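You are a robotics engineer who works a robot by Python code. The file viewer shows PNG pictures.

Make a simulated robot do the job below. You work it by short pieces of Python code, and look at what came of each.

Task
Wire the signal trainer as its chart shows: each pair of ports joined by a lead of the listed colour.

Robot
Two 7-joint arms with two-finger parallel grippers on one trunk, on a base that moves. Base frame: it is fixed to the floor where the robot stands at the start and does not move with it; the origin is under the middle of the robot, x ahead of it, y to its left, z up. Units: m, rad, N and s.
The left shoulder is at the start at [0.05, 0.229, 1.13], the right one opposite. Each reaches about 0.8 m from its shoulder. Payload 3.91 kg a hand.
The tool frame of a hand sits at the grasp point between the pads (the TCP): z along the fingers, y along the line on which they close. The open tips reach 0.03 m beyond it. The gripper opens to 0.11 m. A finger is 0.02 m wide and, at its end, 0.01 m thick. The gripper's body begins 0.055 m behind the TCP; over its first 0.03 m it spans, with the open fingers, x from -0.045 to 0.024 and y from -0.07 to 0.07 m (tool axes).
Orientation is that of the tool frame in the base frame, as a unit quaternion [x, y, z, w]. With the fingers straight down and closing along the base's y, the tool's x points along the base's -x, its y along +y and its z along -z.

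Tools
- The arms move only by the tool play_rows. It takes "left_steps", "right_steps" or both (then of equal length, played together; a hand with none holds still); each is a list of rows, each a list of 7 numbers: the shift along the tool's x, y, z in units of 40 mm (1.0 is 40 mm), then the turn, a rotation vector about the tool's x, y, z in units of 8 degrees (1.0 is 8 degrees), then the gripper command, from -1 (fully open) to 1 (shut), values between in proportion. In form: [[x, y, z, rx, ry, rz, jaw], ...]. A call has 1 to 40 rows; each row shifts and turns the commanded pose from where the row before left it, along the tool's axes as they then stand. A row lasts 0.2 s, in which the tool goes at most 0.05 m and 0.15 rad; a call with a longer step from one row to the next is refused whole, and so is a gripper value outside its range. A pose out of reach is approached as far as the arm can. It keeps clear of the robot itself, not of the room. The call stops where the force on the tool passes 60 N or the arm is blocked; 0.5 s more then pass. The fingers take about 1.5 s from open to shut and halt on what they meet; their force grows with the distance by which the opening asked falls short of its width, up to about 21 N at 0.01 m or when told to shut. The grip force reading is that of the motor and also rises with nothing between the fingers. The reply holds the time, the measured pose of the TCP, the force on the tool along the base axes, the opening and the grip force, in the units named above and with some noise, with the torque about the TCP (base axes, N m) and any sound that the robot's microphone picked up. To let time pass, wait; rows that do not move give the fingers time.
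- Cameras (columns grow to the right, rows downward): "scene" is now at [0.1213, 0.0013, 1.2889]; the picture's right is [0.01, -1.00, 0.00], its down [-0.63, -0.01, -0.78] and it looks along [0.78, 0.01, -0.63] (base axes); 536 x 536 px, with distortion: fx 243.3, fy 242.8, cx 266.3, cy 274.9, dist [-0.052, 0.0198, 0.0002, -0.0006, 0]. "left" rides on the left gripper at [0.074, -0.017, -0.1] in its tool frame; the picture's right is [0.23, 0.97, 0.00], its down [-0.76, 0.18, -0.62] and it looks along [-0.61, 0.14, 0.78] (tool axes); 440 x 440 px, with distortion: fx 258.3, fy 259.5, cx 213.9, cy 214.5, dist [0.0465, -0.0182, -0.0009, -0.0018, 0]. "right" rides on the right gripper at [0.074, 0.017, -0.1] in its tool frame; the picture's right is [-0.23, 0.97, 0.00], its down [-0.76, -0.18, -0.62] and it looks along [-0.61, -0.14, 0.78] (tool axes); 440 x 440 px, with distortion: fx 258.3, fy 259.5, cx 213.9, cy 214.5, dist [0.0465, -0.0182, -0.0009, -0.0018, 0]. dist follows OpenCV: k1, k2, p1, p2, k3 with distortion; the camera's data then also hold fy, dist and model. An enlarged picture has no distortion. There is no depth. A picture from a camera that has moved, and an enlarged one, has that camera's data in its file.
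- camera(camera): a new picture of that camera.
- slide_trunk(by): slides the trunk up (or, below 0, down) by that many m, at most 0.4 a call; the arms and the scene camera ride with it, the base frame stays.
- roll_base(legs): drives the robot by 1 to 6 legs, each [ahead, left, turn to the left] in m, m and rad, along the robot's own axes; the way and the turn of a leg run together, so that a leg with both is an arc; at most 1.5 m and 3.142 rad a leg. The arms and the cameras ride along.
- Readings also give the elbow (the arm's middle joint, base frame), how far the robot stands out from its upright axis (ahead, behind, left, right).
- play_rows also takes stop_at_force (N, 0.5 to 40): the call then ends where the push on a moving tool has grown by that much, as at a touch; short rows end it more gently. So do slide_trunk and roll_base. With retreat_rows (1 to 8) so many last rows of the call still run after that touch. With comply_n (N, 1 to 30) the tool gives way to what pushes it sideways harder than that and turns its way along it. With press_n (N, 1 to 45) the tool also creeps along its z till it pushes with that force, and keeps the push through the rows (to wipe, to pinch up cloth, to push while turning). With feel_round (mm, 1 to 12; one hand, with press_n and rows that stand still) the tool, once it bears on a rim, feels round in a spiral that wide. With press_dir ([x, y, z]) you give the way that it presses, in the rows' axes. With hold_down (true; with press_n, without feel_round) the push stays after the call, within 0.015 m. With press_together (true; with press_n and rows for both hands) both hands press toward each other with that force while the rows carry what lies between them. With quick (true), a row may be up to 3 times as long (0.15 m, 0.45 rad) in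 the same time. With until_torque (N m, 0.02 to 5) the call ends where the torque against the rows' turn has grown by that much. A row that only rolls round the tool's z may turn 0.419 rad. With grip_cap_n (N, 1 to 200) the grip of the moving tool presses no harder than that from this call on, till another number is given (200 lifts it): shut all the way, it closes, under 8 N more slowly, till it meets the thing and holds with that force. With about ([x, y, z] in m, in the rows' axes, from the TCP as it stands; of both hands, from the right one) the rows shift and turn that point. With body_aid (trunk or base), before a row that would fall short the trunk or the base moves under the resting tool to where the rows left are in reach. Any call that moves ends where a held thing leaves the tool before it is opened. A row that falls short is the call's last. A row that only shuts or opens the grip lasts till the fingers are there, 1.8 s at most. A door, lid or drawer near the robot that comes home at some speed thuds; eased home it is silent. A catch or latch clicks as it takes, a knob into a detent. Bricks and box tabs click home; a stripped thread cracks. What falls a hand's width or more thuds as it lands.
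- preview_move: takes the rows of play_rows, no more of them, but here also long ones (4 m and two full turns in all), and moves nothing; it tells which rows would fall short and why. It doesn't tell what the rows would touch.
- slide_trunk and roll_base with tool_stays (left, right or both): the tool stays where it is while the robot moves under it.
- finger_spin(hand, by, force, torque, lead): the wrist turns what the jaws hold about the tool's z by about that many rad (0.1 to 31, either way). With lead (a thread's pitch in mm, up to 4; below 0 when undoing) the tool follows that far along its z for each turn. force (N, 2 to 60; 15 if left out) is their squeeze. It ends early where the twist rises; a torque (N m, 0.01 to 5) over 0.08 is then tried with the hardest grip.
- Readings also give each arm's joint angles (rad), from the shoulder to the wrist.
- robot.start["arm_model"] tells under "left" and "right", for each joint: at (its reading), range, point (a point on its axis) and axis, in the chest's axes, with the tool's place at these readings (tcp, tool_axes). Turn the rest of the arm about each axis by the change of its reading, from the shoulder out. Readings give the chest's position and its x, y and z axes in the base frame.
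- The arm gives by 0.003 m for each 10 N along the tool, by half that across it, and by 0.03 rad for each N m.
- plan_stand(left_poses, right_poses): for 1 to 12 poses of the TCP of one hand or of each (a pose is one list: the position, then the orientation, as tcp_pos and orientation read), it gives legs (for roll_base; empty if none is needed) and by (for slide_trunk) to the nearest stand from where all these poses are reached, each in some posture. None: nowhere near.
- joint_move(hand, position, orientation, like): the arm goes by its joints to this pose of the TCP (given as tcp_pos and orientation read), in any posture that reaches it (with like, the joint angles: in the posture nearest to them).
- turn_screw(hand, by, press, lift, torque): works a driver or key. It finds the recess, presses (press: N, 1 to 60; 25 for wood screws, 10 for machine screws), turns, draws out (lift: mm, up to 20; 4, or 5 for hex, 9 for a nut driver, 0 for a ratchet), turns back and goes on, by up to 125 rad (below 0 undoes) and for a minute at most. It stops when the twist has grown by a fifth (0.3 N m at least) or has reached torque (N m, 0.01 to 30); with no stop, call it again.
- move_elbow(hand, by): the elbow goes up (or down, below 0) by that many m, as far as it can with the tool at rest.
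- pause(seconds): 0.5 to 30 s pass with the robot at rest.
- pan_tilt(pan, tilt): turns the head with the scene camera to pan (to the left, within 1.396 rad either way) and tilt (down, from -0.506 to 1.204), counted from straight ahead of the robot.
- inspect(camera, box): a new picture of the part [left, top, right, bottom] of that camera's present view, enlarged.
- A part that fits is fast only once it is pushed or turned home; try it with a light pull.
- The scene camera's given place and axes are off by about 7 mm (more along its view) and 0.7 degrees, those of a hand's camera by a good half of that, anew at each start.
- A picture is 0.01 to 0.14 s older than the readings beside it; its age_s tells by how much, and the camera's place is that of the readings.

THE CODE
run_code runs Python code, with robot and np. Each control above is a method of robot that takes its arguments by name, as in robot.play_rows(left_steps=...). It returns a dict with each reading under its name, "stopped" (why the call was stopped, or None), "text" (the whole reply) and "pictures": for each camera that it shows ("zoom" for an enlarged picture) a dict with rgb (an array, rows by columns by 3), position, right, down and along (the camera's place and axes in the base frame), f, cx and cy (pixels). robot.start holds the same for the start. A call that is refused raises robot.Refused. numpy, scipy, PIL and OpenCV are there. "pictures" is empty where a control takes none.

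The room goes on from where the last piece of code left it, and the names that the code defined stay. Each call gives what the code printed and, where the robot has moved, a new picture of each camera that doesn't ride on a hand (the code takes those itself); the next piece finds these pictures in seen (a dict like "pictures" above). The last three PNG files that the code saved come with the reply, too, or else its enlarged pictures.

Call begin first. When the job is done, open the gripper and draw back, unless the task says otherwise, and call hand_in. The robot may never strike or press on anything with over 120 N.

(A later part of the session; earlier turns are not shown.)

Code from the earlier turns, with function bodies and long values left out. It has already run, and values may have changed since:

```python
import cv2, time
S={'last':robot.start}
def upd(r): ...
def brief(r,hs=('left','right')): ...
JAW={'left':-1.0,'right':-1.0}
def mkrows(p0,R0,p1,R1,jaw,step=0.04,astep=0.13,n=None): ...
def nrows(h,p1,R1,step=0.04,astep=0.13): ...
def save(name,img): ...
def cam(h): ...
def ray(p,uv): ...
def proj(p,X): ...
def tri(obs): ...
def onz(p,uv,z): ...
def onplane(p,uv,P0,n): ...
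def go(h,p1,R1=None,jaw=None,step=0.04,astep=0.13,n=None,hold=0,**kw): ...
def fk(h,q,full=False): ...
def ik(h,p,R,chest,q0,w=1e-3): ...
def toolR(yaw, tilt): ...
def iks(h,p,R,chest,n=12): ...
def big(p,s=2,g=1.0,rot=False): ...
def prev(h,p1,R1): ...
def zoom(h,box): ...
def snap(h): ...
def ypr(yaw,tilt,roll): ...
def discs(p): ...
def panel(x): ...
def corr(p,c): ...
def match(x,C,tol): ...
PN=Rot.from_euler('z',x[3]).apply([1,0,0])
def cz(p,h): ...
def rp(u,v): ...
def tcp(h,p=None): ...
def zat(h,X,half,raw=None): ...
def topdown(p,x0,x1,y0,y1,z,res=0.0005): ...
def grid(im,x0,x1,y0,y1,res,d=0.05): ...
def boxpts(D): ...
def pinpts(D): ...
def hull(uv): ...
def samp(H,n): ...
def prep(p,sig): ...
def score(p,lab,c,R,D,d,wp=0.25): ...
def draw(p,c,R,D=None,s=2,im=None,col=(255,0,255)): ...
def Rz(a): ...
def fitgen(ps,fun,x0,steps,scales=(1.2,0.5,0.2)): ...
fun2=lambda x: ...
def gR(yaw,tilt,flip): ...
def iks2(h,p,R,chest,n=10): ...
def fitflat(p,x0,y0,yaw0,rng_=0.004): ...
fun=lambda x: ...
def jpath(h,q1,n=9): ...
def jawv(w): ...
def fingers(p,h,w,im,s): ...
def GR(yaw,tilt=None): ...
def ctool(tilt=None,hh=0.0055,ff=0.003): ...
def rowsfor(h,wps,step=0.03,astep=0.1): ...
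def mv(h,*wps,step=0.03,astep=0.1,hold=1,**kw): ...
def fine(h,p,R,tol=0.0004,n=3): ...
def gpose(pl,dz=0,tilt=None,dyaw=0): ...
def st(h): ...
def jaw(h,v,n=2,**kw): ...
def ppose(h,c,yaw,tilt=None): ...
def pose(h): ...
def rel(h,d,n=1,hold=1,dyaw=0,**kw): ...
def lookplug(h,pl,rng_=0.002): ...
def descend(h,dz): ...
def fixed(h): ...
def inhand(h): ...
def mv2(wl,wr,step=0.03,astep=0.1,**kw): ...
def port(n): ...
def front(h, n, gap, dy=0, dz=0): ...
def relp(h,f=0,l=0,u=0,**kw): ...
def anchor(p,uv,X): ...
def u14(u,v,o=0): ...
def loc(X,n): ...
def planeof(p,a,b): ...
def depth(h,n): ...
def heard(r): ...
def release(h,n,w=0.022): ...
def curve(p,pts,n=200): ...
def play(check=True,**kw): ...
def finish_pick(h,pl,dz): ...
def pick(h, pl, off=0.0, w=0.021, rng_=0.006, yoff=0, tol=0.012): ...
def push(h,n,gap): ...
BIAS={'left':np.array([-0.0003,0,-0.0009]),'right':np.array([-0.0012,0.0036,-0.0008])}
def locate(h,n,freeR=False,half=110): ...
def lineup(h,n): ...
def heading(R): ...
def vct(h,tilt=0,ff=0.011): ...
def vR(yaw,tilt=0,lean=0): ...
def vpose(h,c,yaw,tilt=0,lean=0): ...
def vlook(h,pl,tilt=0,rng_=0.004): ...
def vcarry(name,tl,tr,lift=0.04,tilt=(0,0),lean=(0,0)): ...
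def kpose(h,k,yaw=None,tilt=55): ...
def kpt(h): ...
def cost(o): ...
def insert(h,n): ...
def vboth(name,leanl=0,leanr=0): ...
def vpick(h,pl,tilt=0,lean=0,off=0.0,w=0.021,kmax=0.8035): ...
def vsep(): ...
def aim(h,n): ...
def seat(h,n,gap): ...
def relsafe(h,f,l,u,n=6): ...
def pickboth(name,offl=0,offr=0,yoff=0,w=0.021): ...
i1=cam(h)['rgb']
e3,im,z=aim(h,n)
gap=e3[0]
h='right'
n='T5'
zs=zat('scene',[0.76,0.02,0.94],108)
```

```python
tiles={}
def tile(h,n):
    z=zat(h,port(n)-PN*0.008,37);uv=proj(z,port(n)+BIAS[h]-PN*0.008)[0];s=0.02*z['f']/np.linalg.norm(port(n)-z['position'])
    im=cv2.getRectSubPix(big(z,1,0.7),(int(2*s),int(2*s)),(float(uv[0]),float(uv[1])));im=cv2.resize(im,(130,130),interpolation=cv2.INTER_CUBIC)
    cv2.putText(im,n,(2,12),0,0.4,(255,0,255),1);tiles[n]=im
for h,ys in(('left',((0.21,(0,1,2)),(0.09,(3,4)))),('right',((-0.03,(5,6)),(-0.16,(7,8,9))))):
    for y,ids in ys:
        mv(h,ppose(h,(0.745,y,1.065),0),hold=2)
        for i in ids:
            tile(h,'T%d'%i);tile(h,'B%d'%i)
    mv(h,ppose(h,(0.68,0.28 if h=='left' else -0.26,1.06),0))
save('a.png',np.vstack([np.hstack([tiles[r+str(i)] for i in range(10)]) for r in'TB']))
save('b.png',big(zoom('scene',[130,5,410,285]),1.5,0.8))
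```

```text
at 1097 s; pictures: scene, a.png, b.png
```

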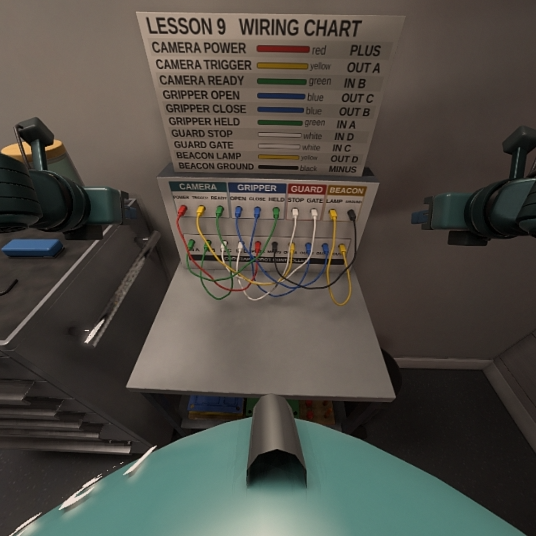

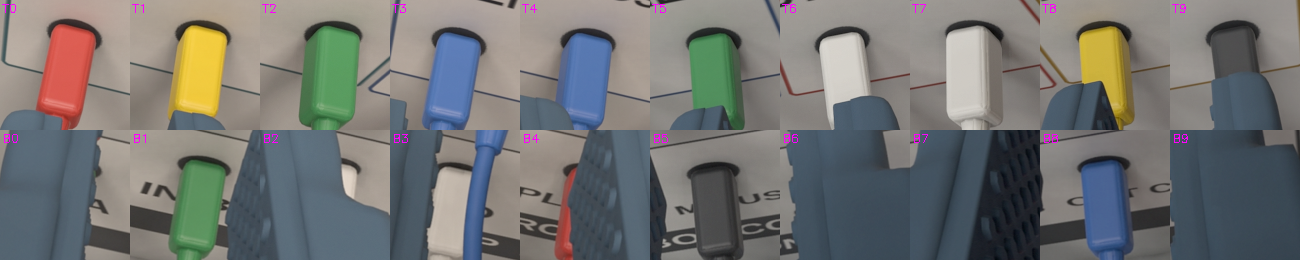

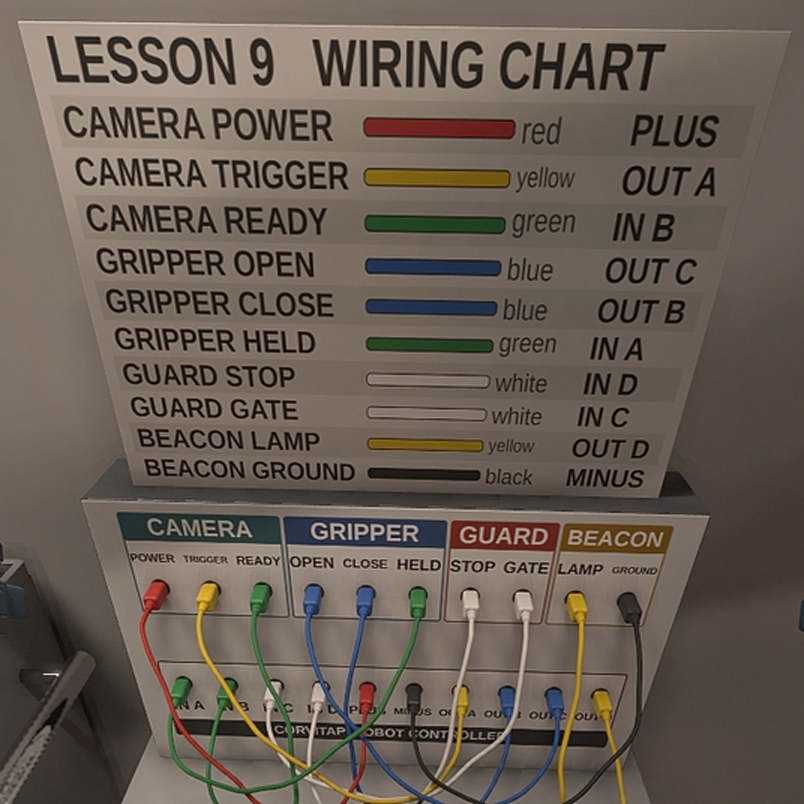

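```python
JAW['left']=JAW['right']=-1.0
upd(robot.play_rows(left_steps=[[0]*6+[-1]]*2,right_steps=[[0]*6+[-1]]*2))
for h,ys in(('left',((0.18,(0,1,2)),(0.06,(3,4)))),('right',((-0.02,(5,6)),(-0.13,(7,8,9))))):
    for y,ids in ys:
        mv(h,ppose(h,(0.68,y,1.03),0),hold=2)
        for i in ids: tile(h,'B%d'%i)
    mv(h,ppose(h,(0.68,0.28 if h=='left' else -0.26,1.06),0))
save('a.png',np.hstack([tiles['B'+str(i)] for i in range(10)]))
mv2([(np.array([0.55,0.29,1.10]),GR(0,25))],[(np.array([0.55,-0.27,1.10]),GR(0,25))])
r=upd(robot.pause(seconds=3));brief(r);print(heard(r))
```

```text
t=1113.4 stop=None
 left p=[0.55, 0.292, 1.0999] q=[0.976, -0.002, 0.219, 0.002] F=[0.6, 0.1, 0.2] M=[0.0, 0.0, -0.03] w=0.1099 g=0.0
 right p=[0.5507, -0.2701, 1.1004] q=[0.976, 0.002, 0.216, 0.001] F=[-0.2, -0.1, -0.4] M=[-0.02, 0.01, 0.01] w=0.1101 g=0.0
at 1113 s; pictures: scene, a.png
```

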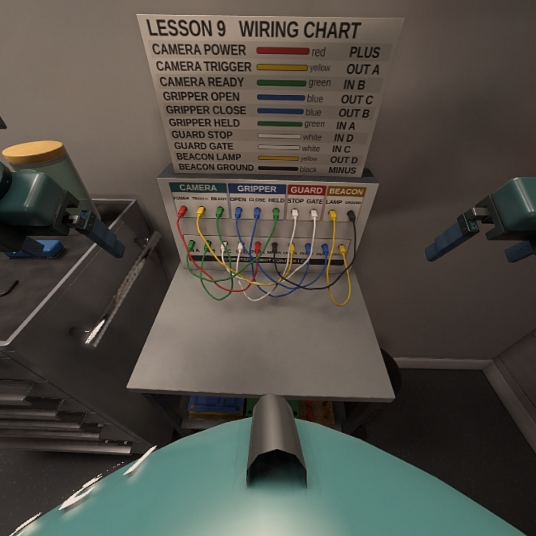

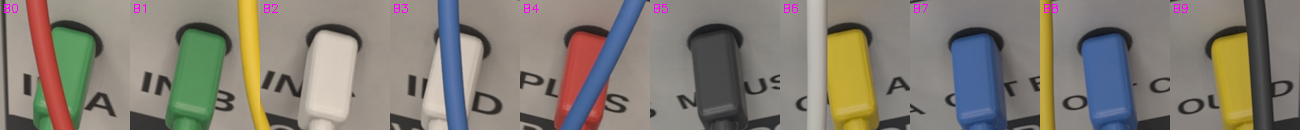

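Request:
hand_in()

```text
Handed in.
```

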